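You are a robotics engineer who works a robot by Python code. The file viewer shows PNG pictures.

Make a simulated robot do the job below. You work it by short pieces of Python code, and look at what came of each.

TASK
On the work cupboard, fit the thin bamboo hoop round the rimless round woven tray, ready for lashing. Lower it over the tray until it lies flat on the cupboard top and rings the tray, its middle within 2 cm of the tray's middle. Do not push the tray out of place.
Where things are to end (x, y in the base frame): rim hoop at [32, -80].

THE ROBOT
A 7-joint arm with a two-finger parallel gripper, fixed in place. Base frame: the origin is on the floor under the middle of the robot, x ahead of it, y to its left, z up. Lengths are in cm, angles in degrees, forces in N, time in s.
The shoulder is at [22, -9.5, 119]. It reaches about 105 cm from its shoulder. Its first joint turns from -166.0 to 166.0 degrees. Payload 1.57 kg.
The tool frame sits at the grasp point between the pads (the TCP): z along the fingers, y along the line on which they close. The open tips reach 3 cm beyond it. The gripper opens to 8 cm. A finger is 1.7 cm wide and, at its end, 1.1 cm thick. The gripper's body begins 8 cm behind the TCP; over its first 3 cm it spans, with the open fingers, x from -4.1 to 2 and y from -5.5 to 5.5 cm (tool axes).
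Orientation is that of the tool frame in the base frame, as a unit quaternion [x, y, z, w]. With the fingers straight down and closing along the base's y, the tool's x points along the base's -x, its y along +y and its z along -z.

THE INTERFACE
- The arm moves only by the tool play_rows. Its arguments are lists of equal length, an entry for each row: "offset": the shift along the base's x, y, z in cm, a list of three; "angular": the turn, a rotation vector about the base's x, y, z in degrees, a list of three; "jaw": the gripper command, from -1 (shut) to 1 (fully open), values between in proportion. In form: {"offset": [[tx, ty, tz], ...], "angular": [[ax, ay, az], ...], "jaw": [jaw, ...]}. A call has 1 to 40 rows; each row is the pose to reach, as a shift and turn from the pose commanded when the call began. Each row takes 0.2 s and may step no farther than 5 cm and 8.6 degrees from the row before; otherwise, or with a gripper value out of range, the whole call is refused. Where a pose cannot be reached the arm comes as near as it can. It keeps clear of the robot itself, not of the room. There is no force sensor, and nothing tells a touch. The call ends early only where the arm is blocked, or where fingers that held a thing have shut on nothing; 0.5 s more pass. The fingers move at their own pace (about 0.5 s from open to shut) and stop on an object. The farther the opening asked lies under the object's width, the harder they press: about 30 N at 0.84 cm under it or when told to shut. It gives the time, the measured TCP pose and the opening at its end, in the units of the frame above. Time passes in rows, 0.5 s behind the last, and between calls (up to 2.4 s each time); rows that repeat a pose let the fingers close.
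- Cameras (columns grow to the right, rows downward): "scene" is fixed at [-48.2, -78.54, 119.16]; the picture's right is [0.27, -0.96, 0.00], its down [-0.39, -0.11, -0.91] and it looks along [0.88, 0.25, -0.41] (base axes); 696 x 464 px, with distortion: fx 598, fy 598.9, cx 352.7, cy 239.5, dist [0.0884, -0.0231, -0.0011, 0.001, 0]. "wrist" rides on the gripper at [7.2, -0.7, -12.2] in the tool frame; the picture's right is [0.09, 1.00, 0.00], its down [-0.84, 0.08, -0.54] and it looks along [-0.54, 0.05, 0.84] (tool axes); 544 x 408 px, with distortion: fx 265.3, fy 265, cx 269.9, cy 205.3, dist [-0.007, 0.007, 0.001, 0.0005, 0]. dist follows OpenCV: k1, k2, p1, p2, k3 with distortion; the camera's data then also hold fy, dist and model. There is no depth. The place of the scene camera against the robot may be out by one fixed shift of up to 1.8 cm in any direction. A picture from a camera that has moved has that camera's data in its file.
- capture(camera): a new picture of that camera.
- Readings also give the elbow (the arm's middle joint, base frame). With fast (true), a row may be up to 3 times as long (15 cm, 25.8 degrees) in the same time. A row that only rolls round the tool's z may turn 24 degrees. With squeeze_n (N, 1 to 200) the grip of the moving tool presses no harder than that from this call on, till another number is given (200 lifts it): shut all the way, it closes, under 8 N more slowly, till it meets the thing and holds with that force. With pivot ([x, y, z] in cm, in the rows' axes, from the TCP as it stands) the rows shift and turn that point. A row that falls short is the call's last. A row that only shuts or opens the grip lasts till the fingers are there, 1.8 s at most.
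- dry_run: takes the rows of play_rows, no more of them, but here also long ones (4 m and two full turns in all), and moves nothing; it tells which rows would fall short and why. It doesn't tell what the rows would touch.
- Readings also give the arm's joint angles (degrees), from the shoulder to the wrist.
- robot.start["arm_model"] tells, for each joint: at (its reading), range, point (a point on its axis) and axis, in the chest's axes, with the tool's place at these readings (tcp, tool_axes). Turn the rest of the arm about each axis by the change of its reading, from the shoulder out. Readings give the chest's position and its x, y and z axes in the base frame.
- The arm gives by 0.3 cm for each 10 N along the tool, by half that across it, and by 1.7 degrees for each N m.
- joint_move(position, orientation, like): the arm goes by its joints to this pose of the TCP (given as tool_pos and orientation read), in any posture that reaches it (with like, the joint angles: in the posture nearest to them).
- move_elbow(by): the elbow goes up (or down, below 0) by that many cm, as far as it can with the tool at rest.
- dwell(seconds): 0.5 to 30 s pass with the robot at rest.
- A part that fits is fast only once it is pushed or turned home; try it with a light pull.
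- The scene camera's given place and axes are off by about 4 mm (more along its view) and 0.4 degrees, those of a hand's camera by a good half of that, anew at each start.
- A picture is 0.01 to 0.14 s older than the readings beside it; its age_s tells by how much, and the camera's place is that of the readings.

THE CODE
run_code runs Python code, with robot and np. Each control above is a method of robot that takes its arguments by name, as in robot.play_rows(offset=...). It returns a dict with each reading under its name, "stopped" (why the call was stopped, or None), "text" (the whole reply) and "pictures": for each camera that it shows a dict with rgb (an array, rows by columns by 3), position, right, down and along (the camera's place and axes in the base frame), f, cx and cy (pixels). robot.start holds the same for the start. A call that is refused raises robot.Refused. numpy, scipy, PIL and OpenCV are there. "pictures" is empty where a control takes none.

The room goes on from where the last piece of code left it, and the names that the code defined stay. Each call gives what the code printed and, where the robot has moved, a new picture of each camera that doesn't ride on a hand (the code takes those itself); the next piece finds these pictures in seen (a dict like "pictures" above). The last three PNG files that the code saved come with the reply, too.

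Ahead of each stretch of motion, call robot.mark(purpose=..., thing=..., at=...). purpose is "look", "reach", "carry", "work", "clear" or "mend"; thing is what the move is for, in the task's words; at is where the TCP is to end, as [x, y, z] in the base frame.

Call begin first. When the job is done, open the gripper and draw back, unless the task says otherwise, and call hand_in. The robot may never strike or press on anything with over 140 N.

Request:
begin()

```text
The code runs in /workdir/runs/start0.
time_s: 0.0
tool_pos: [39.43, -49.08, 98.74]
orientation: [0.0, 1.0, 0.0, -0.001]
gripper_width: 8.01
joint angles: [64.6, 28.4, -1.9, 128.6, -4.4, 26.5, -75.2]
elbow: [32.36, -31.59, 155.37]
chest position: [22.07, -0.25, 118.76]
chest axes: [[1.0, 0.0, -0.0007], [0.0, 1.0, 0.0015], [0.0007, -0.0015, 1.0]]
at 0 s; pictures: scene
```

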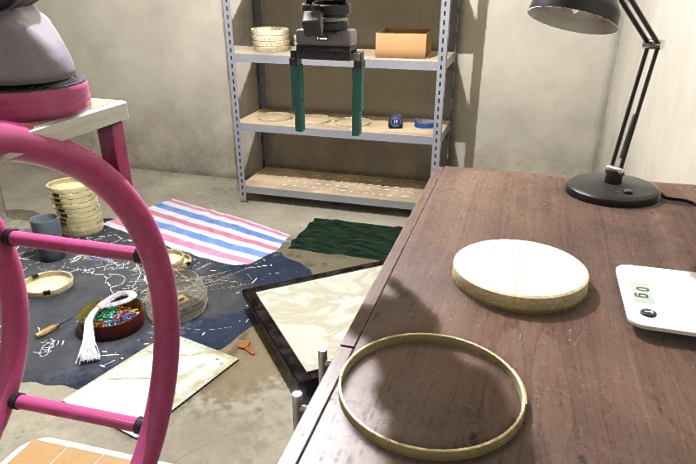

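```python
from PIL import Image
import cv2, json
print({k:(v if k!='pictures' else None) for k,v in robot.start.items()})
s=robot.capture(camera='scene'); w=robot.capture(camera='wrist')
S=s['pictures']['scene']; W=w['pictures']['wrist']
for P in (S,W): print({k:v for k,v in P.items() if k!='rgb'})
Image.fromarray(S['rgb']).resize((1392,928),Image.LANCZOS).save('s0.png')
Image.fromarray(W['rgb']).resize((1088,816),Image.LANCZOS).save('w0.png')
```

```text
{'stopped': None, 'text': 'time_s: 0.0\ntool_pos: [39.43, -49.08, 98.74]\norientation: [0.0, 1.0, 0.0, -0.001]\ngripper_width: 8.01\njoint angles: [64.6, 28.4, -1.9, 128.6, -4.4, 26.5, -75.2]\nelbow: [32.36, -31.59, 155.37]\nchest position: [22.07, -0.25, 118.76]\nchest axes: [[1.0, 0.0, -0.0007], [0.0, 1.0, 0.0015], [0.0007, -0.0015, 1.0]]', 'time_s': 0.0, 'tool_pos': [39.43, -49.08, 98.74], 'orientation': [0.0, 1.0, 0.0, -0.001], 'gripper_width': 8.01, 'joint angles': [64.6, 28.4, -1.9, 128.6, -4.4, 26.5, -75.2], 'elbow': [32.36, -31.59, 155.37], 'chest position': [22.07, -0.25, 118.76], 'chest axes': [[1.0, 0.0, -0.0007], [0.0, 1.0, 0.0015], [0.0007, -0.0015, 1.0]], 'pictures': None, 'arm_model': {'at': [64.65, 28.45, -1.9, 128.64, -4.41, 26.51, -75.16], 'range': [[-164.0, 164.0], [-84.0, 118.0], [-147.0, 147.0], [2.0, 147.0], [-164.0, 164.0], [-164.0, 164.0], [-172.0, 172.0]], 'point': [[-0.08, -9.35, -14.92], [-0.09, -9.33, 0.08], [2.56, -14.92, 11.55], [10.15, -31.26, 36.4], [13.45, -39.15, 26.64], [17.22, -48.69, 2.52], [17.22, -48.71, -4.48]], 'axis': [[0.0007, -0.0015, -1.0], [0.9037, 0.4282, 0.0], [0.2033, -0.4291, 0.8801], [0.9157, 0.4016, -0.0157], [0.1438, -0.3639, -0.9203], [0.8375, 0.2207, -0.4999], [0.0009, -0.0021, -1.0]], 'slides': [False, False, False, False, False, False, False], 'tcp': [17.24, -48.74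, -19.98], 'tool_axes': [[-1.0, 0.0, -0.0009], [0.0, 1.0, -0.0021], [0.0009, -0.0021, -1.0]]}}
{'position': array([-48.2 , -78.54, 119.16]), 'right': array([ 0.2716, -0.9624,  0.    ]), 'down': array([-0.3917, -0.1106, -0.9134]), 'along': array([ 0.8791,  0.2481, -0.4071]), 'f': 598.0, 'cx': 352.7, 'cy': 239.5, 'fy': 598.9, 'dist': array([ 0.0884, -0.0231, -0.0011,  0.001 ,  0.    ]), 'model': 'radial', 'age_s': 0.12}
{'position': array([ 32.3, -49.6, 110.9]), 'right': array([-0.0922,  0.9958,  0.0015]), 'down': array([0.8376, 0.0767, 0.5408]), 'along': array([ 0.5384,  0.0511, -0.8412]), 'f': 265.3, 'cx': 269.9, 'cy': 205.3, 'fy': 265.0, 'dist': array([-0.007 ,  0.007 ,  0.001 ,  0.0005,  0.    ]), 'model': 'radial', 'age_s': 0.04}
at 0 s; pictures: s0.png, w0.png
```

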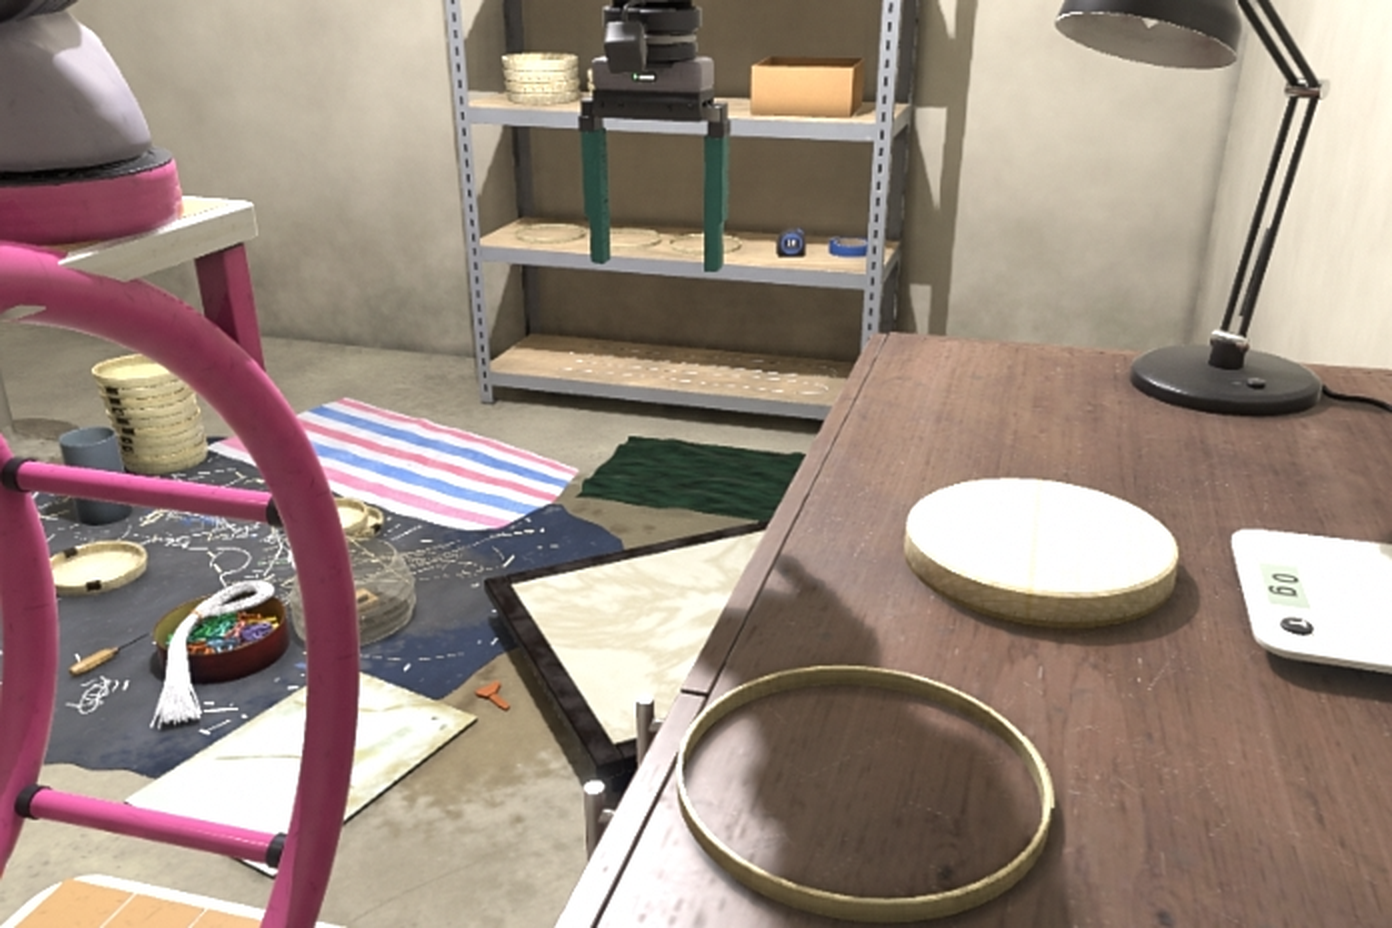

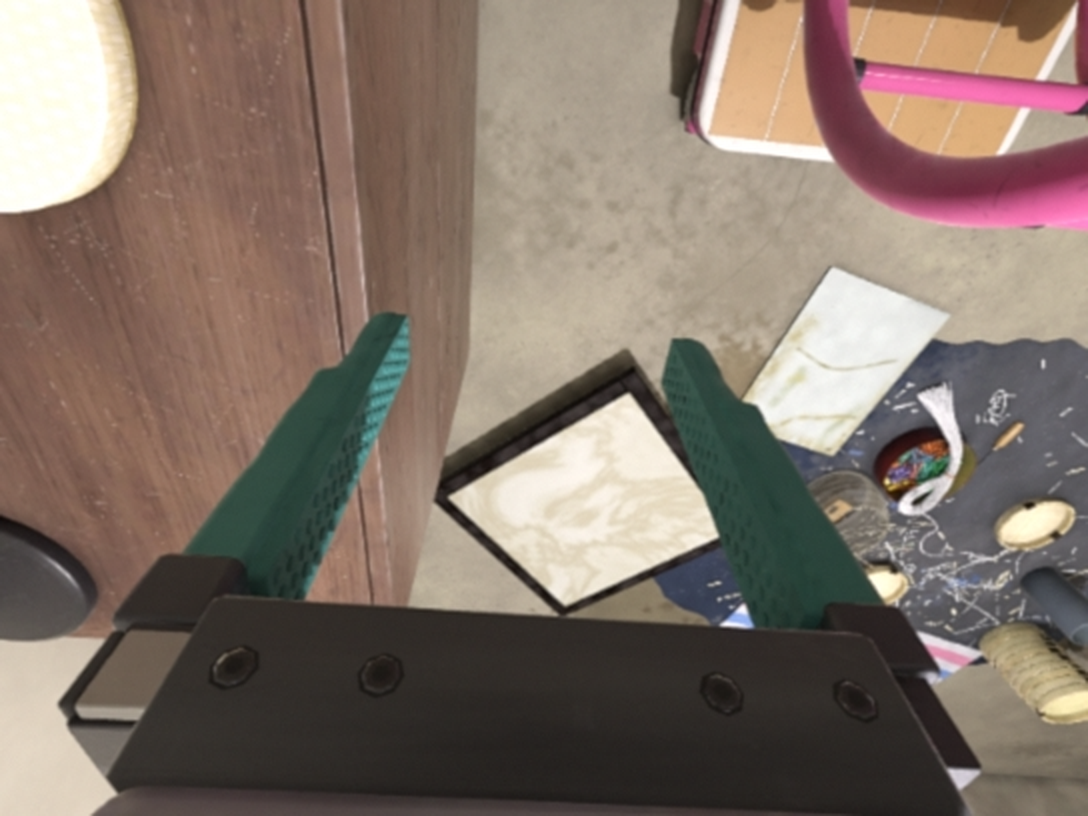

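```python
def KD(P): return np.array([[P['f'],0,P['cx']],[0,P['fy'],P['cy']],[0,0,1.]]), np.array(P['dist'],float)
def RM(P):
    R=np.array([P['right'],P['down'],P['along']],float); u,_,vt=np.linalg.svd(R); return u@vt
def ray(P,uv):
    K,D=KD(P); n=cv2.undistortPoints(np.array(uv,float).reshape(-1,1,2),K,D).reshape(-1,2)
    d=np.c_[n,np.ones(len(n))]@RM(P); return d/np.linalg.norm(d,axis=1)[:,None]
def onz(P,uv,z):
    d=ray(P,uv); p=np.array(P['position']); return p+d*((z-p[2])/d[:,2])[:,None]
def proj(P,X):
    K,D=KD(P); Xc=(np.array(X,float).reshape(-1,3)-P['position'])@RM(P).T
    return cv2.projectPoints(Xc,np.zeros(3),np.zeros(3),K,D)[0].reshape(-1,2)
def crop(P,x0,y0,x1,y1,k,name,pts=None,grid=20):
    im=np.array(Image.fromarray(P['rgb'][y0:y1,x0:x1]).resize(((x1-x0)*k,(y1-y0)*k),Image.BICUBIC))
    if grid:
        for x in range((x0//grid+1)*grid,x1,grid):
            X=int((x-x0+.5)*k); cv2.line(im,(X,0),(X,8),(0,255,255),1); cv2.putText(im,str(x),(X-12,20),0,.4,(0,255,255),1)
        for y in range((y0//grid+1)*grid,y1,grid):
            Y=int((y-y0+.5)*k); cv2.line(im,(0,Y),(8,Y),(0,255,255),1); cv2.putText(im,str(y),(10,Y+4),0,.4,(0,255,255),1)
    for (pp,c) in (pts or []):
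        for u,v in pp:
            if abs(u)<5000 and abs(v)<5000: cv2.circle(im,(int((u-x0+.5)*k),int((v-y0+.5)*k)),1,c,-1)
    Image.fromarray(im).save(name)
crop(S,440,225,610,330,8,'a.png')
crop(S,325,320,545,464,6,'b.png')
crop(W,0,0,200,200,5,'c.png')
for z in (72,75,78,80,82,85):
    print(z,onz(S,[[521,268],[521,282],[433,393],[441,168],[297,463]],z).round(1).tolist(), onz(W,[[151,0],[170,170],[186,300]],z).round(1).tolist())
```

```text
72 [[49.9, -81.3, 72.0], [44.6, -81.4, 72.0], [11.9, -71.8, 72.0], [104.4, -59.6, 72.0], [-3.2, -59.8, 72.0]] [[30.1, -63.7, 72.0], [51.9, -63.8, 72.0], [84.3, -63.8, 72.0]]
75 [[43.6, -81.1, 75.0], [38.7, -81.2, 75.0], [8.1, -72.2, 75.0], [94.7, -60.8, 75.0], [-6.1, -61.0, 75.0]] [[30.3, -62.6, 75.0], [50.4, -62.7, 75.0], [80.3, -62.7, 75.0]]
78 [[37.4, -80.9, 78.0], [32.8, -81.0, 78.0], [4.3, -72.6, 78.0], [85.0, -62.0, 78.0], [-9.0, -62.2, 78.0]] [[30.4, -61.5, 78.0], [48.9, -61.7, 78.0], [76.3, -61.6, 78.0]]
80 [[33.2, -80.8, 80.0], [28.8, -80.9, 80.0], [1.7, -72.9, 80.0], [78.5, -62.8, 80.0], [-10.9, -63.0, 80.0]] [[30.5, -60.8, 80.0], [47.9, -60.9, 80.0], [73.6, -60.9, 80.0]]
82 [[29.1, -80.7, 82.0], [24.9, -80.8, 82.0], [-0.8, -73.2, 82.0], [72.0, -63.6, 82.0], [-12.8, -63.8, 82.0]] [[30.7, -60.1, 82.0], [46.9, -60.2, 82.0], [70.9, -60.2, 82.0]]
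85 [[22.8, -80.5, 85.0], [19.0, -80.6, 85.0], [-4.6, -73.6, 85.0], [62.3, -64.8, 85.0], [-15.6, -65.0, 85.0]] [[30.8, -59.0, 85.0], [45.4, -59.1, 85.0], [66.9, -59.1, 85.0]]
at 0 s; pictures: a.png, b.png, c.png
```

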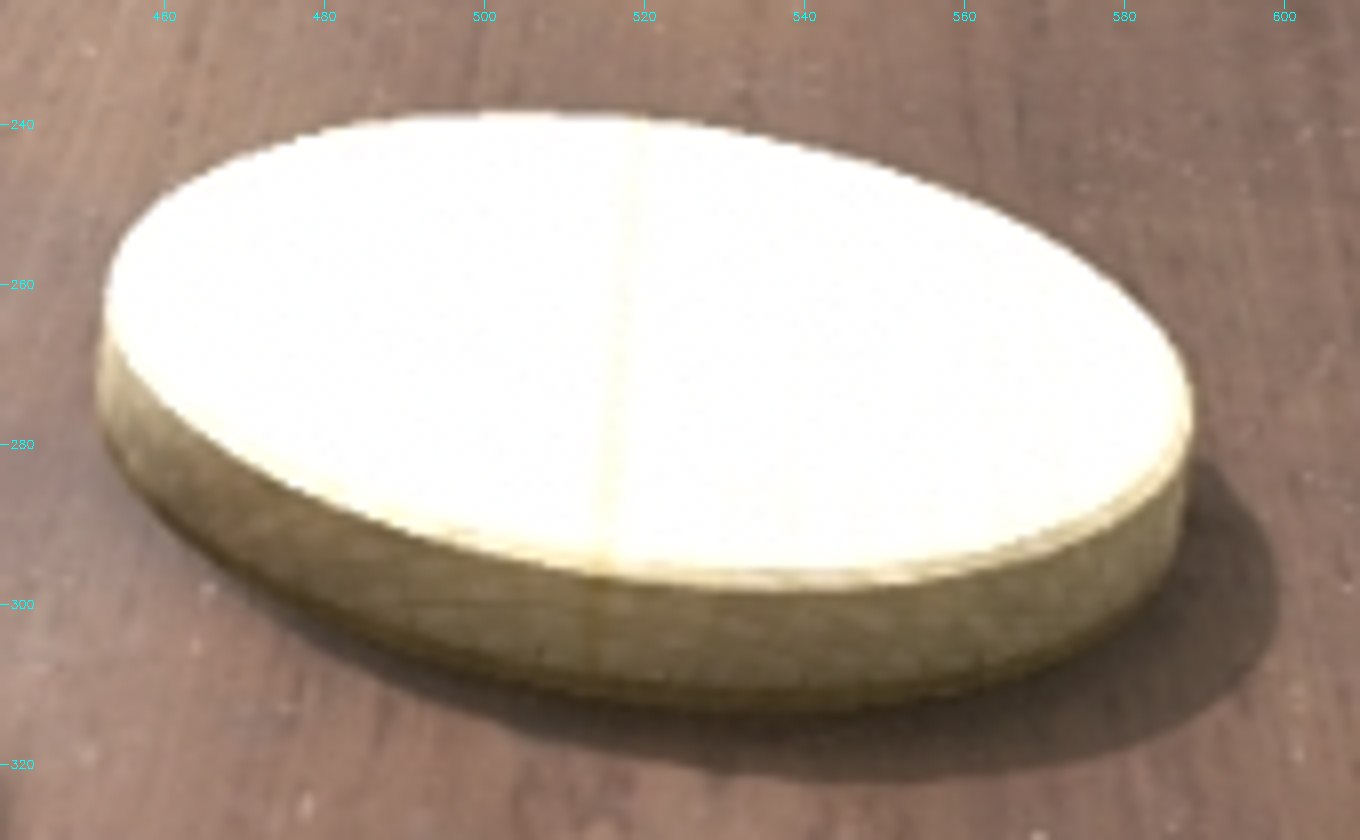

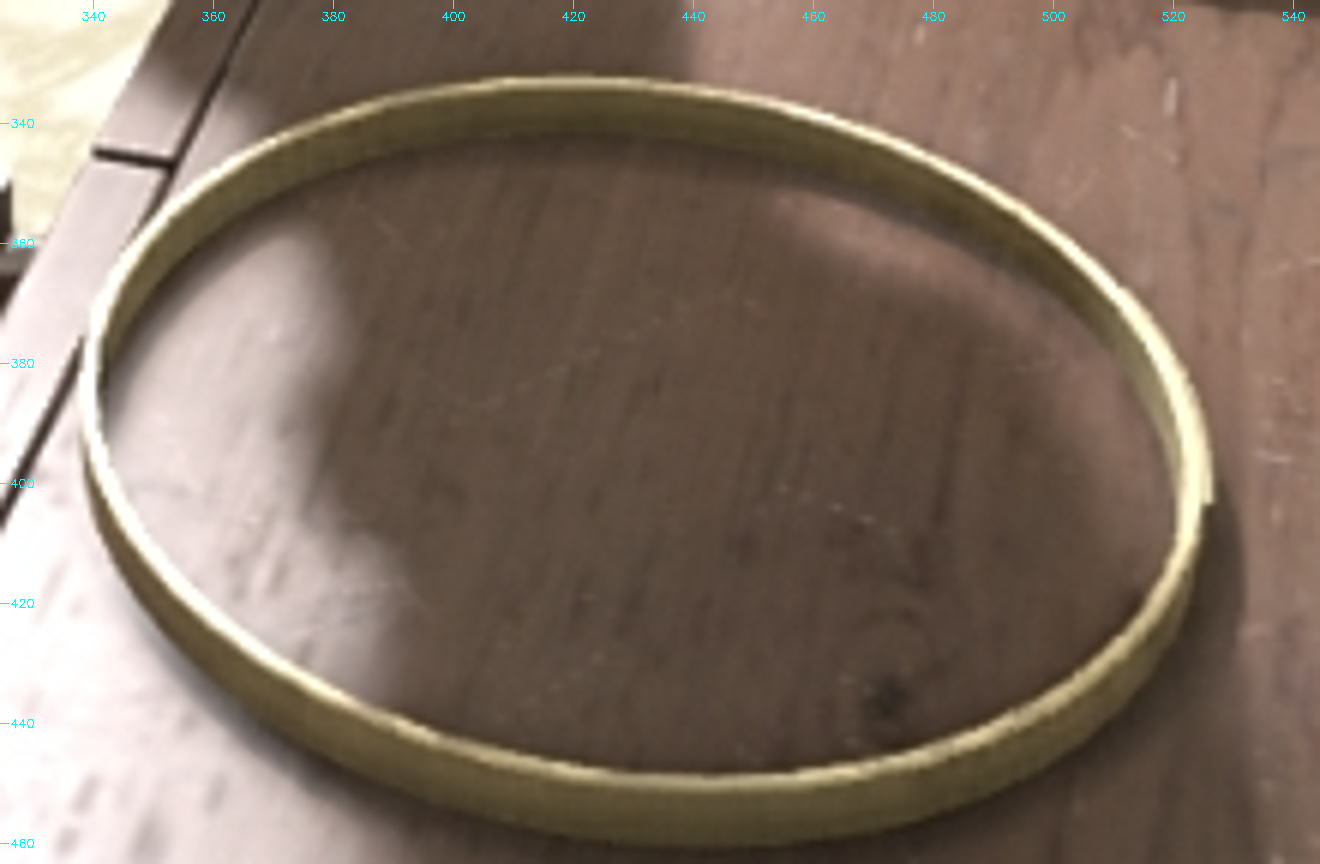

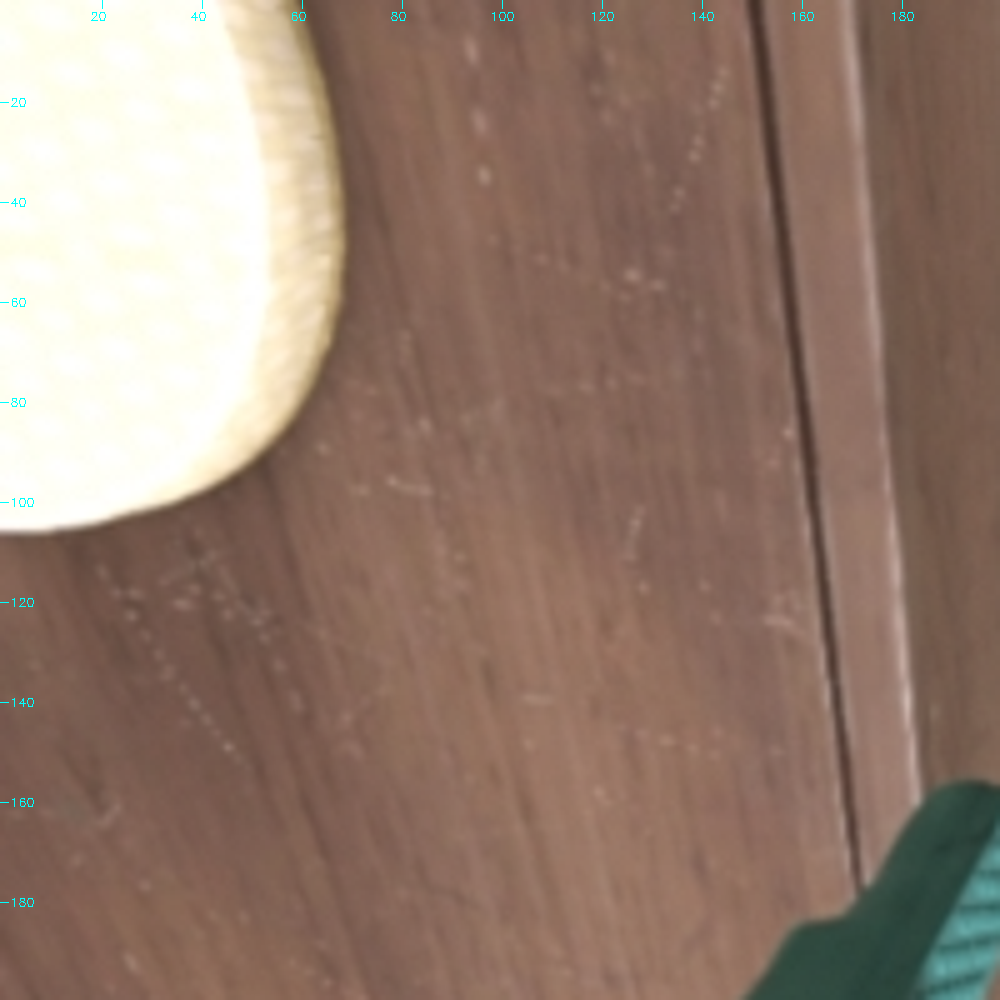

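```python
from scipy.optimize import least_squares
from scipy.ndimage import map_coordinates, gaussian_filter
def circ(c,r,z,a=None):
    a=np.linspace(0,2*np.pi,180,endpoint=False) if a is None else np.array(a)
    return np.c_[c[0]+r*np.cos(a),c[1]+r*np.sin(a),np.full(len(a),z)]
def fitc(X):
    f=lambda p: np.hypot(X[:,0]-p[0],X[:,1]-p[1])-p[2]
    r=least_squares(f,[X[:,0].mean(),X[:,1].mean(),10]); return r.x.round(2), r.fun.std().round(3)
def px(pts,x0,y0,k): return np.array(pts,float)/k-0.5+[x0,y0]
trayTop=px([(105,300),(130,232),(200,176),(320,130),(420,114),(530,111),(640,118),(760,138),(900,172),(1020,218),(1120,282),(1175,350),(1193,410),(1160,490),(1060,550),(940,583),(800,590),(620,575),(480,543),(320,490),(200,423),(130,358)],440,225,8)
trayBot=px([(97,410),(130,480),(200,545),(320,612),(480,668),(620,698),(800,713),(940,700),(1060,665),(1150,595)],440,225,8)
hoopTop=px([(91,380),(110,295),(170,213),(270,146),(400,101),(560,80),(700,89),(830,121),(950,172),(1060,243),(1186,540),(1150,612),(1080,680),(980,735),(850,768),(720,781),(580,771),(450,742),(320,691),(200,610),(120,505)],325,320,6)
hoopBotO=px([(110,550),(170,645),(280,730),(400,790),(560,833),(720,847),(860,836),(1000,790),(1100,725)],325,320,6)
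hoopBotI=px([(150,300),(250,210),(380,159),(560,135),(700,143),(850,182),(950,230),(1050,300)],325,320,6)
for z in (76,77,78,79,80,81,82):
    print(z,'trayTop',fitc(onz(S,trayTop,z)),'trayBot',fitc(onz(S,trayBot,z)))
    print('    hoopTop',fitc(onz(S,hoopTop,z)),'hoopBot',fitc(onz(S,np.r_[hoopBotO,hoopBotI],z)))
wTop=px([(0,534),(60,531),(130,515),(190,490),(225,410),(258,330),(270,240),(265,140),(245,50),(222,0)],0,0,5)
wBot=px([(300,0),(325,80),(342,180),(346,250),(335,330),(305,405),(265,455)],0,0,5)
for z in (76,77,78,79,80,81,82):
    print(z,fitc(onz(W,wTop,z)),fitc(onz(W,wBot,z)),onz(W,wTop,z)[:,1].max().round(2),onz(W,wBot,z)[:,1].max().round(2))
# gripper in the scene
tp=np.array(s['tool_pos'])
pts=[tp+[dx,dy,-3] for dx in(-.85,.85) for dy in (-5.1,-4,4,5.1)]
crop(S,270,0,390,150,7,'a.png',[(proj(S,pts),(255,0,0))])
crop(W,150,120,400,320,5,'b.png',[(proj(W,pts),(255,0,0))])
```

```text
76 trayTop (array([ 42.52, -80.71,  10.47]), np.float64(0.13)) trayBot (array([ 37.41, -80.69,   9.87]), np.float64(0.108))
    hoopTop (array([  8.45, -71.69,  10.36]), np.float64(0.049)) hoopBot (array([  6.69, -71.92,  10.05]), np.float64(0.072))
77 trayTop (array([ 40.42, -80.66,  10.23]), np.float64(0.127)) trayBot (array([ 35.43, -80.64,   9.64]), np.float64(0.105))
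    hoopTop (array([  7.14, -71.85,  10.12]), np.float64(0.048)) hoopBot (array([  5.41, -72.07,   9.82]), np.float64(0.07))
78 trayTop (array([ 38.32, -80.61,   9.98]), np.float64(0.124)) trayBot (array([ 33.45, -80.59,   9.41]), np.float64(0.103))
    hoopTop (array([  5.83, -72.01,   9.88]), np.float64(0.046)) hoopBot (array([  4.14, -72.22,   9.58]), np.float64(0.069))
79 trayTop (array([ 36.21, -80.56,   9.74]), np.float64(0.121)) trayBot (array([ 31.46, -80.54,   9.18]), np.float64(0.1))
    hoopTop (array([  4.52, -72.17,   9.64]), np.float64(0.045)) hoopBot (array([  2.87, -72.38,   9.35]), np.float64(0.067))
80 trayTop (array([ 34.11, -80.51,   9.5 ]), np.float64(0.118)) trayBot (array([ 29.48, -80.49,   8.95]), np.float64(0.098))
    hoopTop (array([  3.2 , -72.33,   9.4 ]), np.float64(0.044)) hoopBot (array([  1.6 , -72.53,   9.12]), np.float64(0.065))
81 trayTop (array([ 32.01, -80.46,   9.26]), np.float64(0.115)) trayBot (array([ 27.5 , -80.44,   8.73]), np.float64(0.095))
    hoopTop (array([  1.89, -72.48,   9.16]), np.float64(0.043)) hoopBot (array([  0.33, -72.68,   8.88]), np.float64(0.064))
82 trayTop (array([ 29.91, -80.41,   9.01]), np.float64(0.112)) trayBot (array([ 25.51, -80.4 ,   8.5 ]), np.float64(0.093))
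    hoopTop (array([  0.58, -72.64,   8.92]), np.float64(0.042)) hoopBot (array([ -0.94, -72.84,   8.65]), np.float64(0.062))
76 (array([ 32.3 , -84.01,  10.8 ]), np.float64(0.129)) (array([ 32.35, -81.84,  10.23]), np.float64(0.011)) -73.12 -71.62
77 (array([ 32.3 , -83.02,  10.49]), np.float64(0.125)) (array([ 32.35, -80.92,   9.93]), np.float64(0.011)) -72.44 -70.99
78 (array([ 32.3 , -82.04,  10.18]), np.float64(0.121)) (array([ 32.35, -80.  ,   9.64]), np.float64(0.01)) -71.77 -70.36
79 (array([ 32.3 , -81.05,   9.87]), np.float64(0.118)) (array([ 32.35, -79.07,   9.35]), np.float64(0.01)) -71.1 -69.73
80 (array([ 32.3 , -80.07,   9.56]), np.float64(0.114)) (array([ 32.35, -78.15,   9.05]), np.float64(0.01)) -70.42 -69.09
81 (array([ 32.3 , -79.08,   9.25]), np.float64(0.11)) (array([ 32.34, -77.23,   8.76]), np.float64(0.009)) -69.75 -68.46
82 (array([ 32.3 , -78.1 ,   8.94]), np.float64(0.107)) (array([ 32.34, -76.3 ,   8.47]), np.float64(0.009)) -69.07 -67.83
Traceback (most recent call last):
  File "code3", line 24, in <module>
    tp=np.array(s['tool_pos'])
                ~^^^^^^^^^^^^
KeyError: 'tool_pos'
at 0 s; pictures: none, as the robot has not moved
```

```python
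tp=np.array(robot.start['tool_pos'])
pts=[tp+[dx,dy,-3] for dx in(-.85,.85) for dy in (-5.1,-4,4,5.1)]
crop(S,270,0,390,150,7,'a.png',[(proj(S,pts),(255,0,0))])
crop(W,150,120,400,320,5,'b.png',[(proj(W,pts),(255,0,0))])
X=onz(S,trayTop,80.5); print(X.round(2)[:,:2].tolist())
X=onz(S,trayBot,78.3); print(X.round(2)[:,:2].tolist())
X=onz(S,hoopTop,79.2); print(X.round(2)[:,:2].tolist())
crop(S,440,0,696,350,3,'c.png')
```

```text
[[31.49, -71.22], [34.52, -71.3], [37.42, -72.29], [40.24, -74.31], [41.55, -76.14], [42.28, -78.2], [42.51, -80.28], [42.15, -82.53], [41.22, -85.08], [39.66, -87.17], [37.27, -88.78], [34.63, -89.53], [32.29, -89.67], [29.07, -88.94], [26.45, -87.27], [24.77, -85.39], [23.91, -83.25], [23.61, -80.48], [24.07, -78.25], [25.2, -75.58], [27.1, -73.39], [29.26, -71.93]]
[[31.38, -71.23], [28.83, -72.14], [26.77, -73.59], [24.98, -75.78], [23.84, -78.47], [23.49, -80.71], [23.82, -83.5], [24.88, -85.67], [26.61, -87.58], [29.48, -89.13]]
[[1.68, -63.02], [4.14, -62.63], [6.92, -63.0], [9.61, -64.28], [11.86, -66.39], [13.5, -69.34], [13.96, -72.1], [13.53, -74.72], [12.41, -77.13], [10.63, -79.27], [2.73, -81.67], [0.78, -81.15], [-1.13, -80.14], [-2.8, -78.72], [-4.08, -76.88], [-4.91, -75.02], [-5.31, -72.94], [-5.26, -70.92], [-4.74, -68.73], [-3.49, -66.44], [-1.39, -64.46]]
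at 0 s; pictures: a.png, b.png, c.png
```

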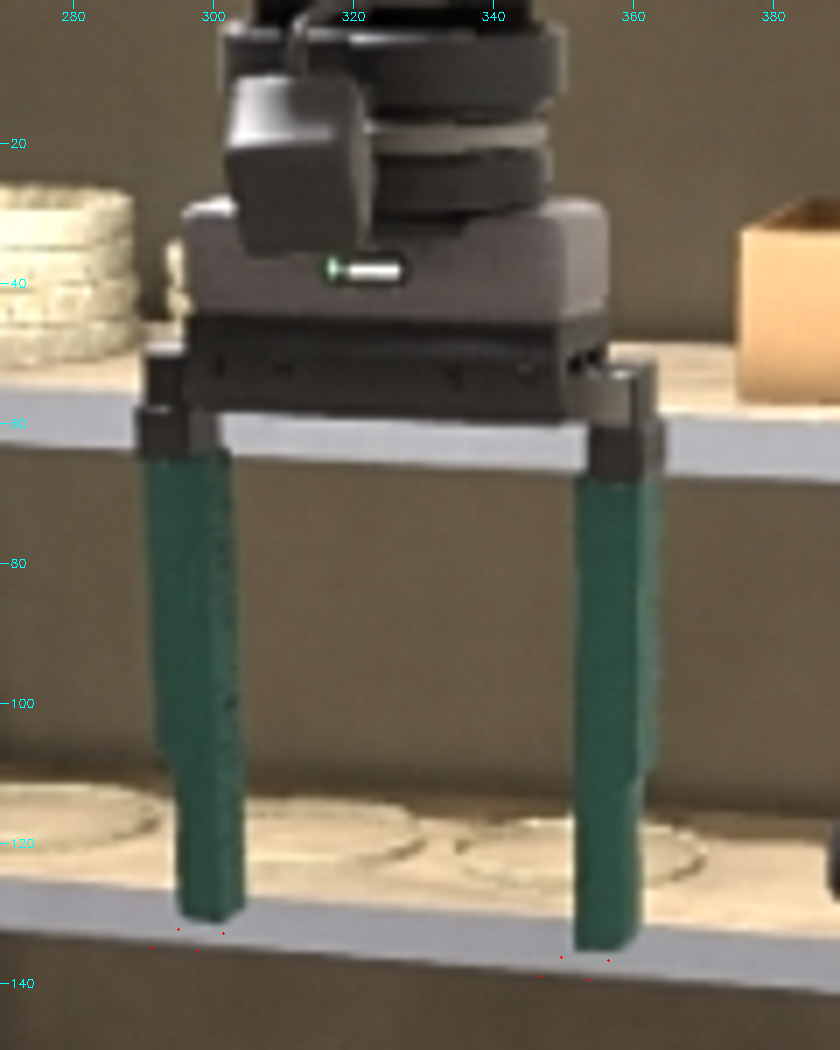

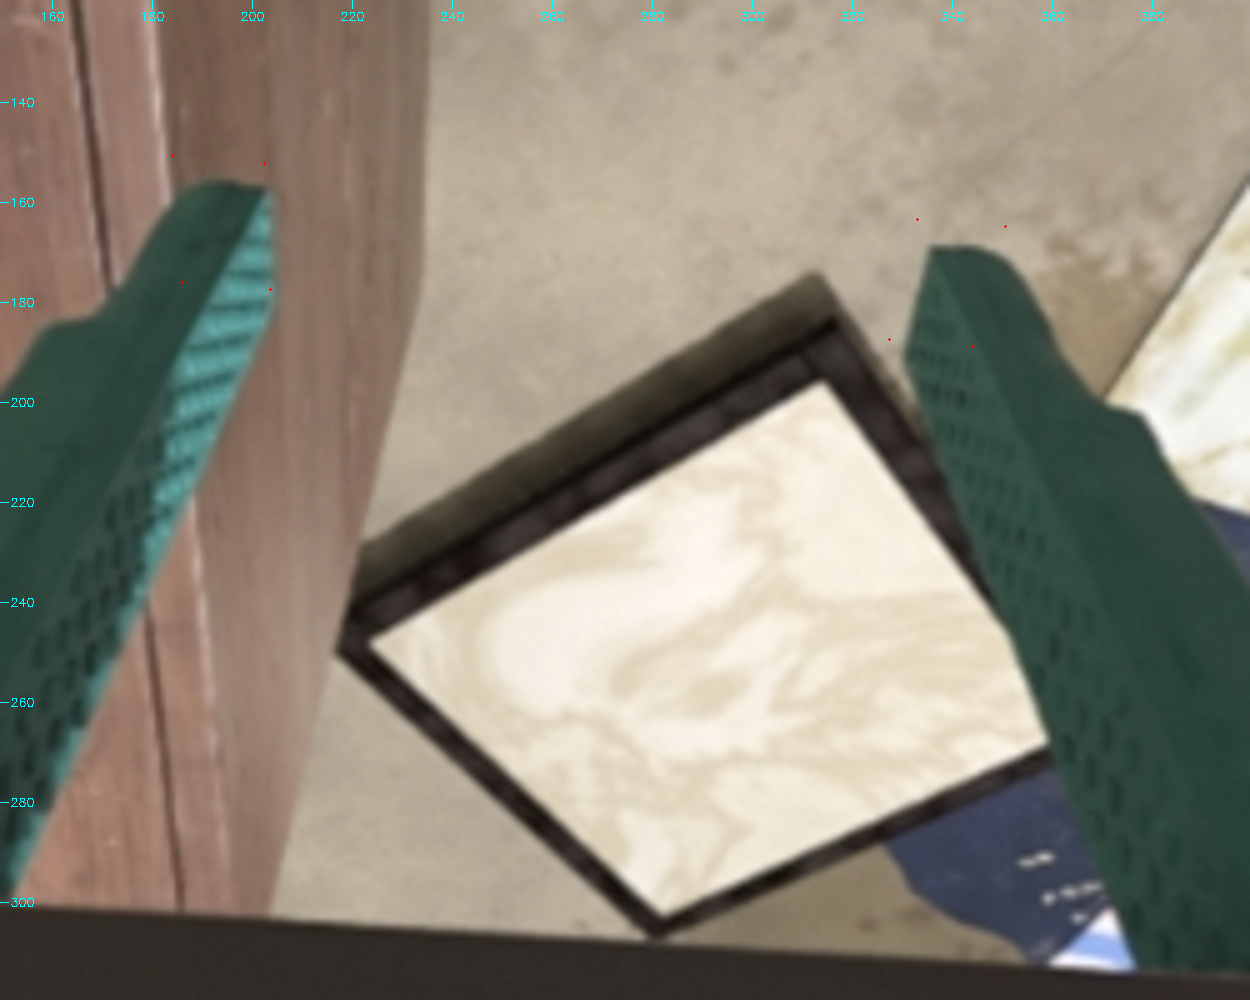

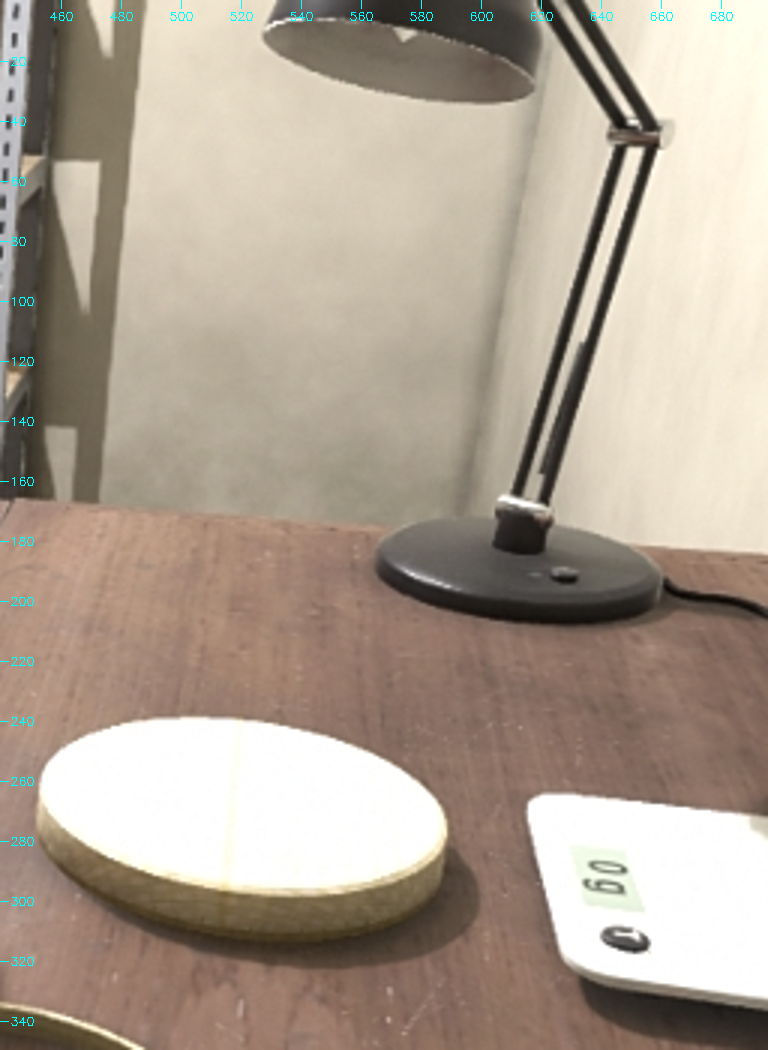

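```python
from scipy.spatial.transform import Rotation as Rot
cmd=np.array(robot.start['tool_pos'],float); jaw=1.0
views=[dict(W=W,S=S,pos=np.array(robot.start['tool_pos']),q=np.array(robot.start['orientation']),g=8.01)]
def ease(t): return 0.5-0.5*np.cos(np.pi*t)
def bez(ctrl,t):
    c=[np.array(p,float) for p in ctrl]
    while len(c)>1: c=[a*(1-t)+b*t for a,b in zip(c[:-1],c[1:])]
    return c[0]
def rows(target,n,via=(),j=None,rot=(0,0,0)):
    j=jaw if j is None else j
    ts=[ease((i+1)/n) for i in range(n)]
    return dict(offset=[(bez([cmd,*via,target],t)-cmd).round(3).tolist() for t in ts],angular=[(np.array(rot,float)*t).round(3).tolist() for t in ts],jaw=[float(round(jaw+(j-jaw)*t,3)) for t in ts])
def play(R,**kw):
    global cmd,jaw
    r=robot.play_rows(**R,**kw); cmd=cmd+np.array(R['offset'][-1]); jaw=R['jaw'][-1]
    print(r['text'],r['stopped'],'cmd',cmd); return r
def snap(r):
    v=dict(W=robot.capture(camera='wrist')['pictures']['wrist'],S=robot.capture(camera='scene')['pictures']['scene'],pos=np.array(r['tool_pos']),q=np.array(r['orientation']),g=r['gripper_width'])
    views.append(v); Image.fromarray(v['W']['rgb']).resize((1360,1020),Image.BICUBIC).save('w.png'); return v
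T=[4.2,-62.4,87.5]
R=rows(T,15,via=[[8,-61,97]],j=-0.25)
print(robot.dry_run(**R)['text'])
robot.mark(purpose='reach',thing='rim hoop',at=[4.2,-62.4,81.5])
r=play(R); v1=snap(r)
```

```text
every row is in reach
time_s: 4.3
tool_pos: [4.1, -62.2, 87.58]
orientation: [-0.001, 1.0, 0.0, 0.0]
gripper_width: 2.88
joint angles: [110.5, 50.2, 2.1, 105.6, -11.0, 28.0, -112.8]
elbow: [9.41, -43.29, 143.7]
joints allow a turn about the tool's z of: [360.0, -90.0]
chest position: [22.03, -0.28, 118.76]
chest axes: [[1.0, 0.0, -0.0004], [0.0, 1.0, 0.0018], [0.0004, -0.0018, 1.0]] None cmd [  4.2 -62.4  87.5]
at 4 s; pictures: scene, w.png
```

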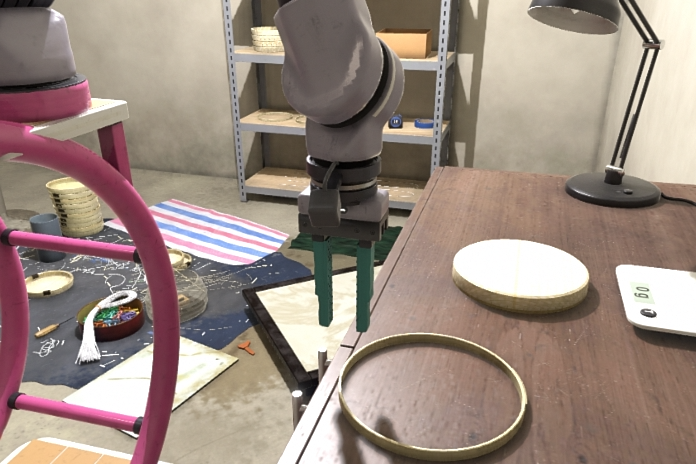

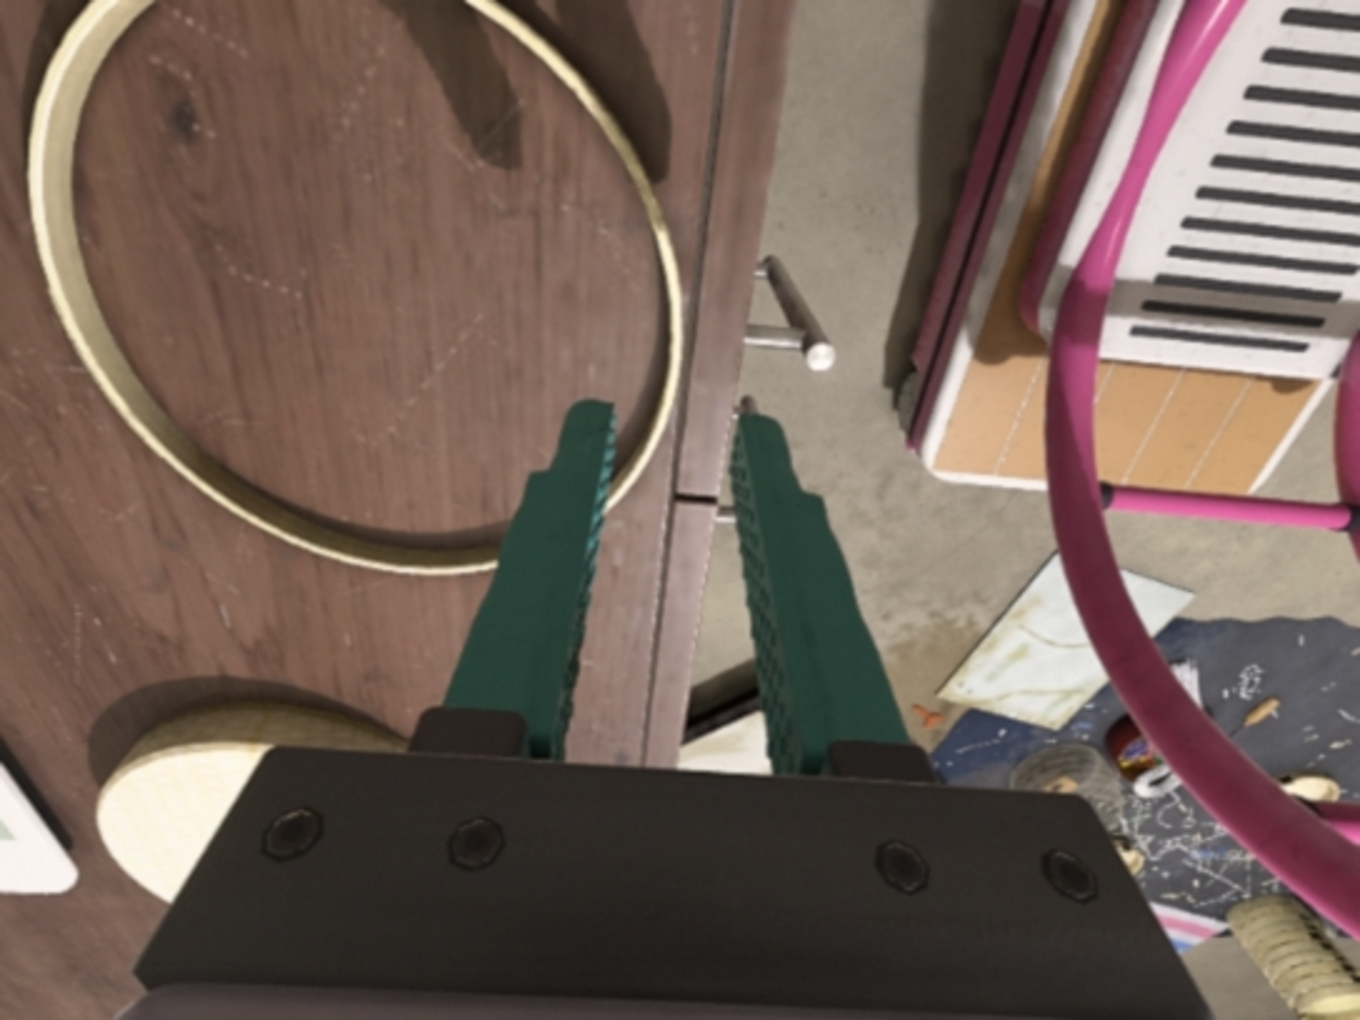

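```python
W1,S1=v1['W'],v1['S']
print({k:v for k,v in W1.items() if k!='rgb'})
def tips(v,z=3,w=.85):
    g=v['g']/2
    return v['pos']+Rot.from_quat(v['q']).apply([[dx,dy,z] for dx in(-w,w) for dy in (-g-1.1,-g,g,g+1.1)])
crop(S1,280,270,400,410,8,'a.png',[(proj(S1,tips(v1)),(255,0,0))],grid=10)
crop(W1,200,90,350,220,8,'b.png',[(proj(W1,tips(v1)),(255,0,0))],grid=10)
crop(W1,0,200,200,380,6,'c.png',grid=10)
```

```text
{'position': array([ -3.01, -62.71,  99.61]), 'right': array([-0.0945,  0.9956,  0.0017]), 'down': array([0.8376, 0.0786, 0.5407]), 'along': array([ 0.5381,  0.0525, -0.8413]), 'f': 265.3, 'cx': 269.9, 'cy': 205.3, 'fy': 265.0, 'dist': array([-0.007 ,  0.007 ,  0.001 ,  0.0005,  0.    ]), 'model': 'radial', 'age_s': 0.026}
at 4 s; pictures: a.png, b.png, c.png
```

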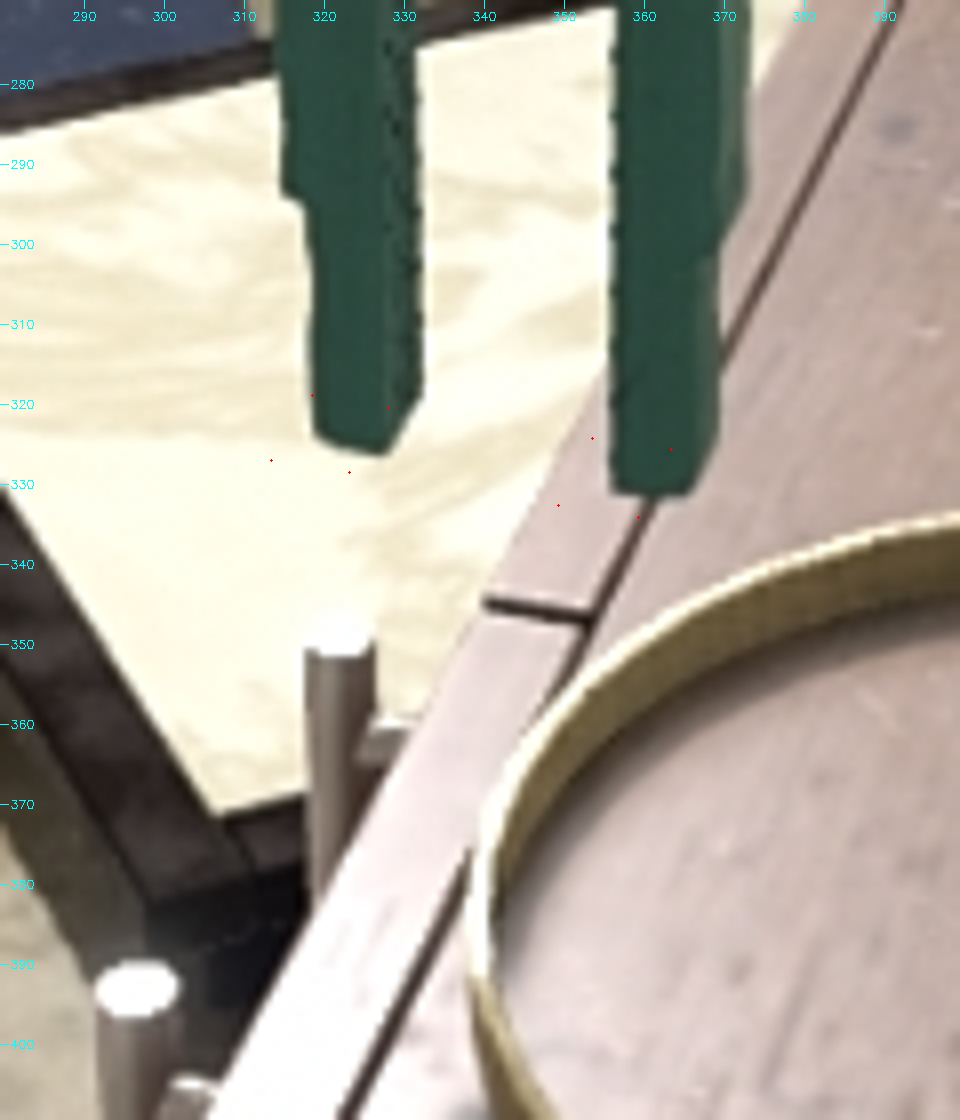

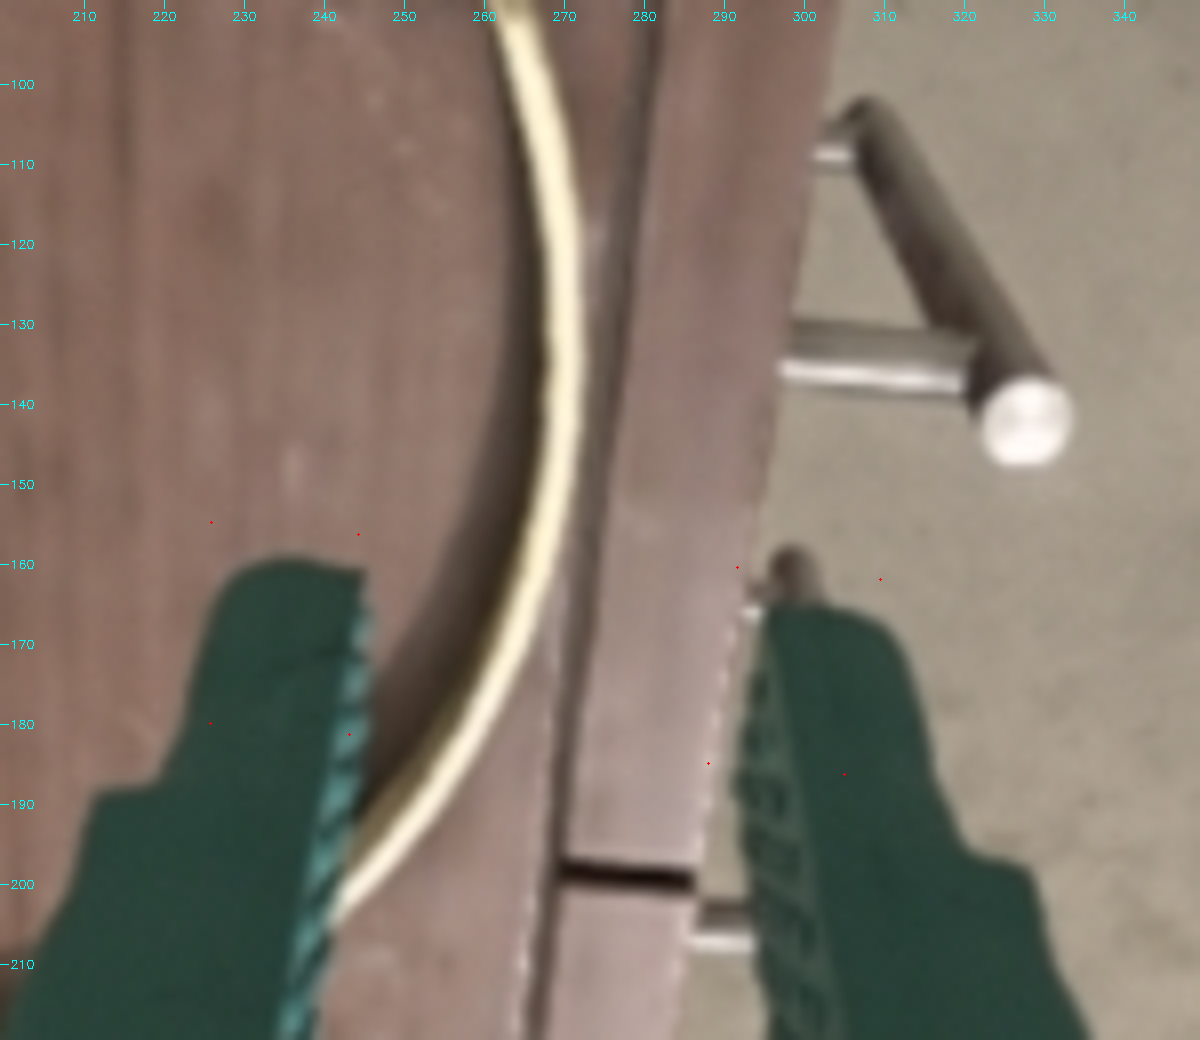

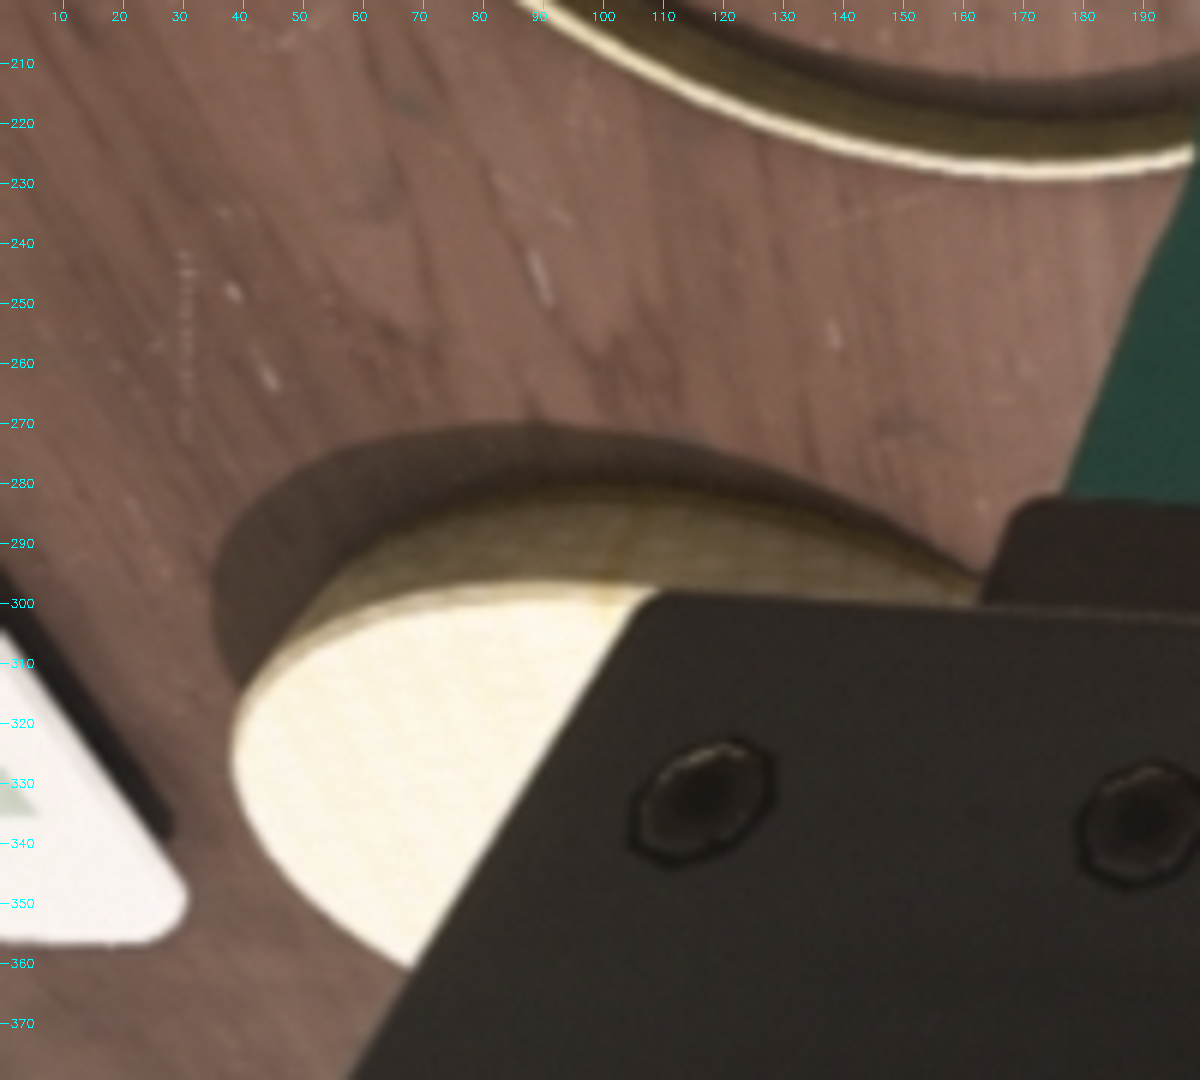

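```python
crop(S,50,250,330,450,5,'a.png',grid=20)
crop(W,210,120,490,320,5,'b.png',grid=20)
crop(W1,350,200,544,330,7,'c.png',grid=10)
```

```text
at 4 s; pictures: a.png, b.png, c.png
```

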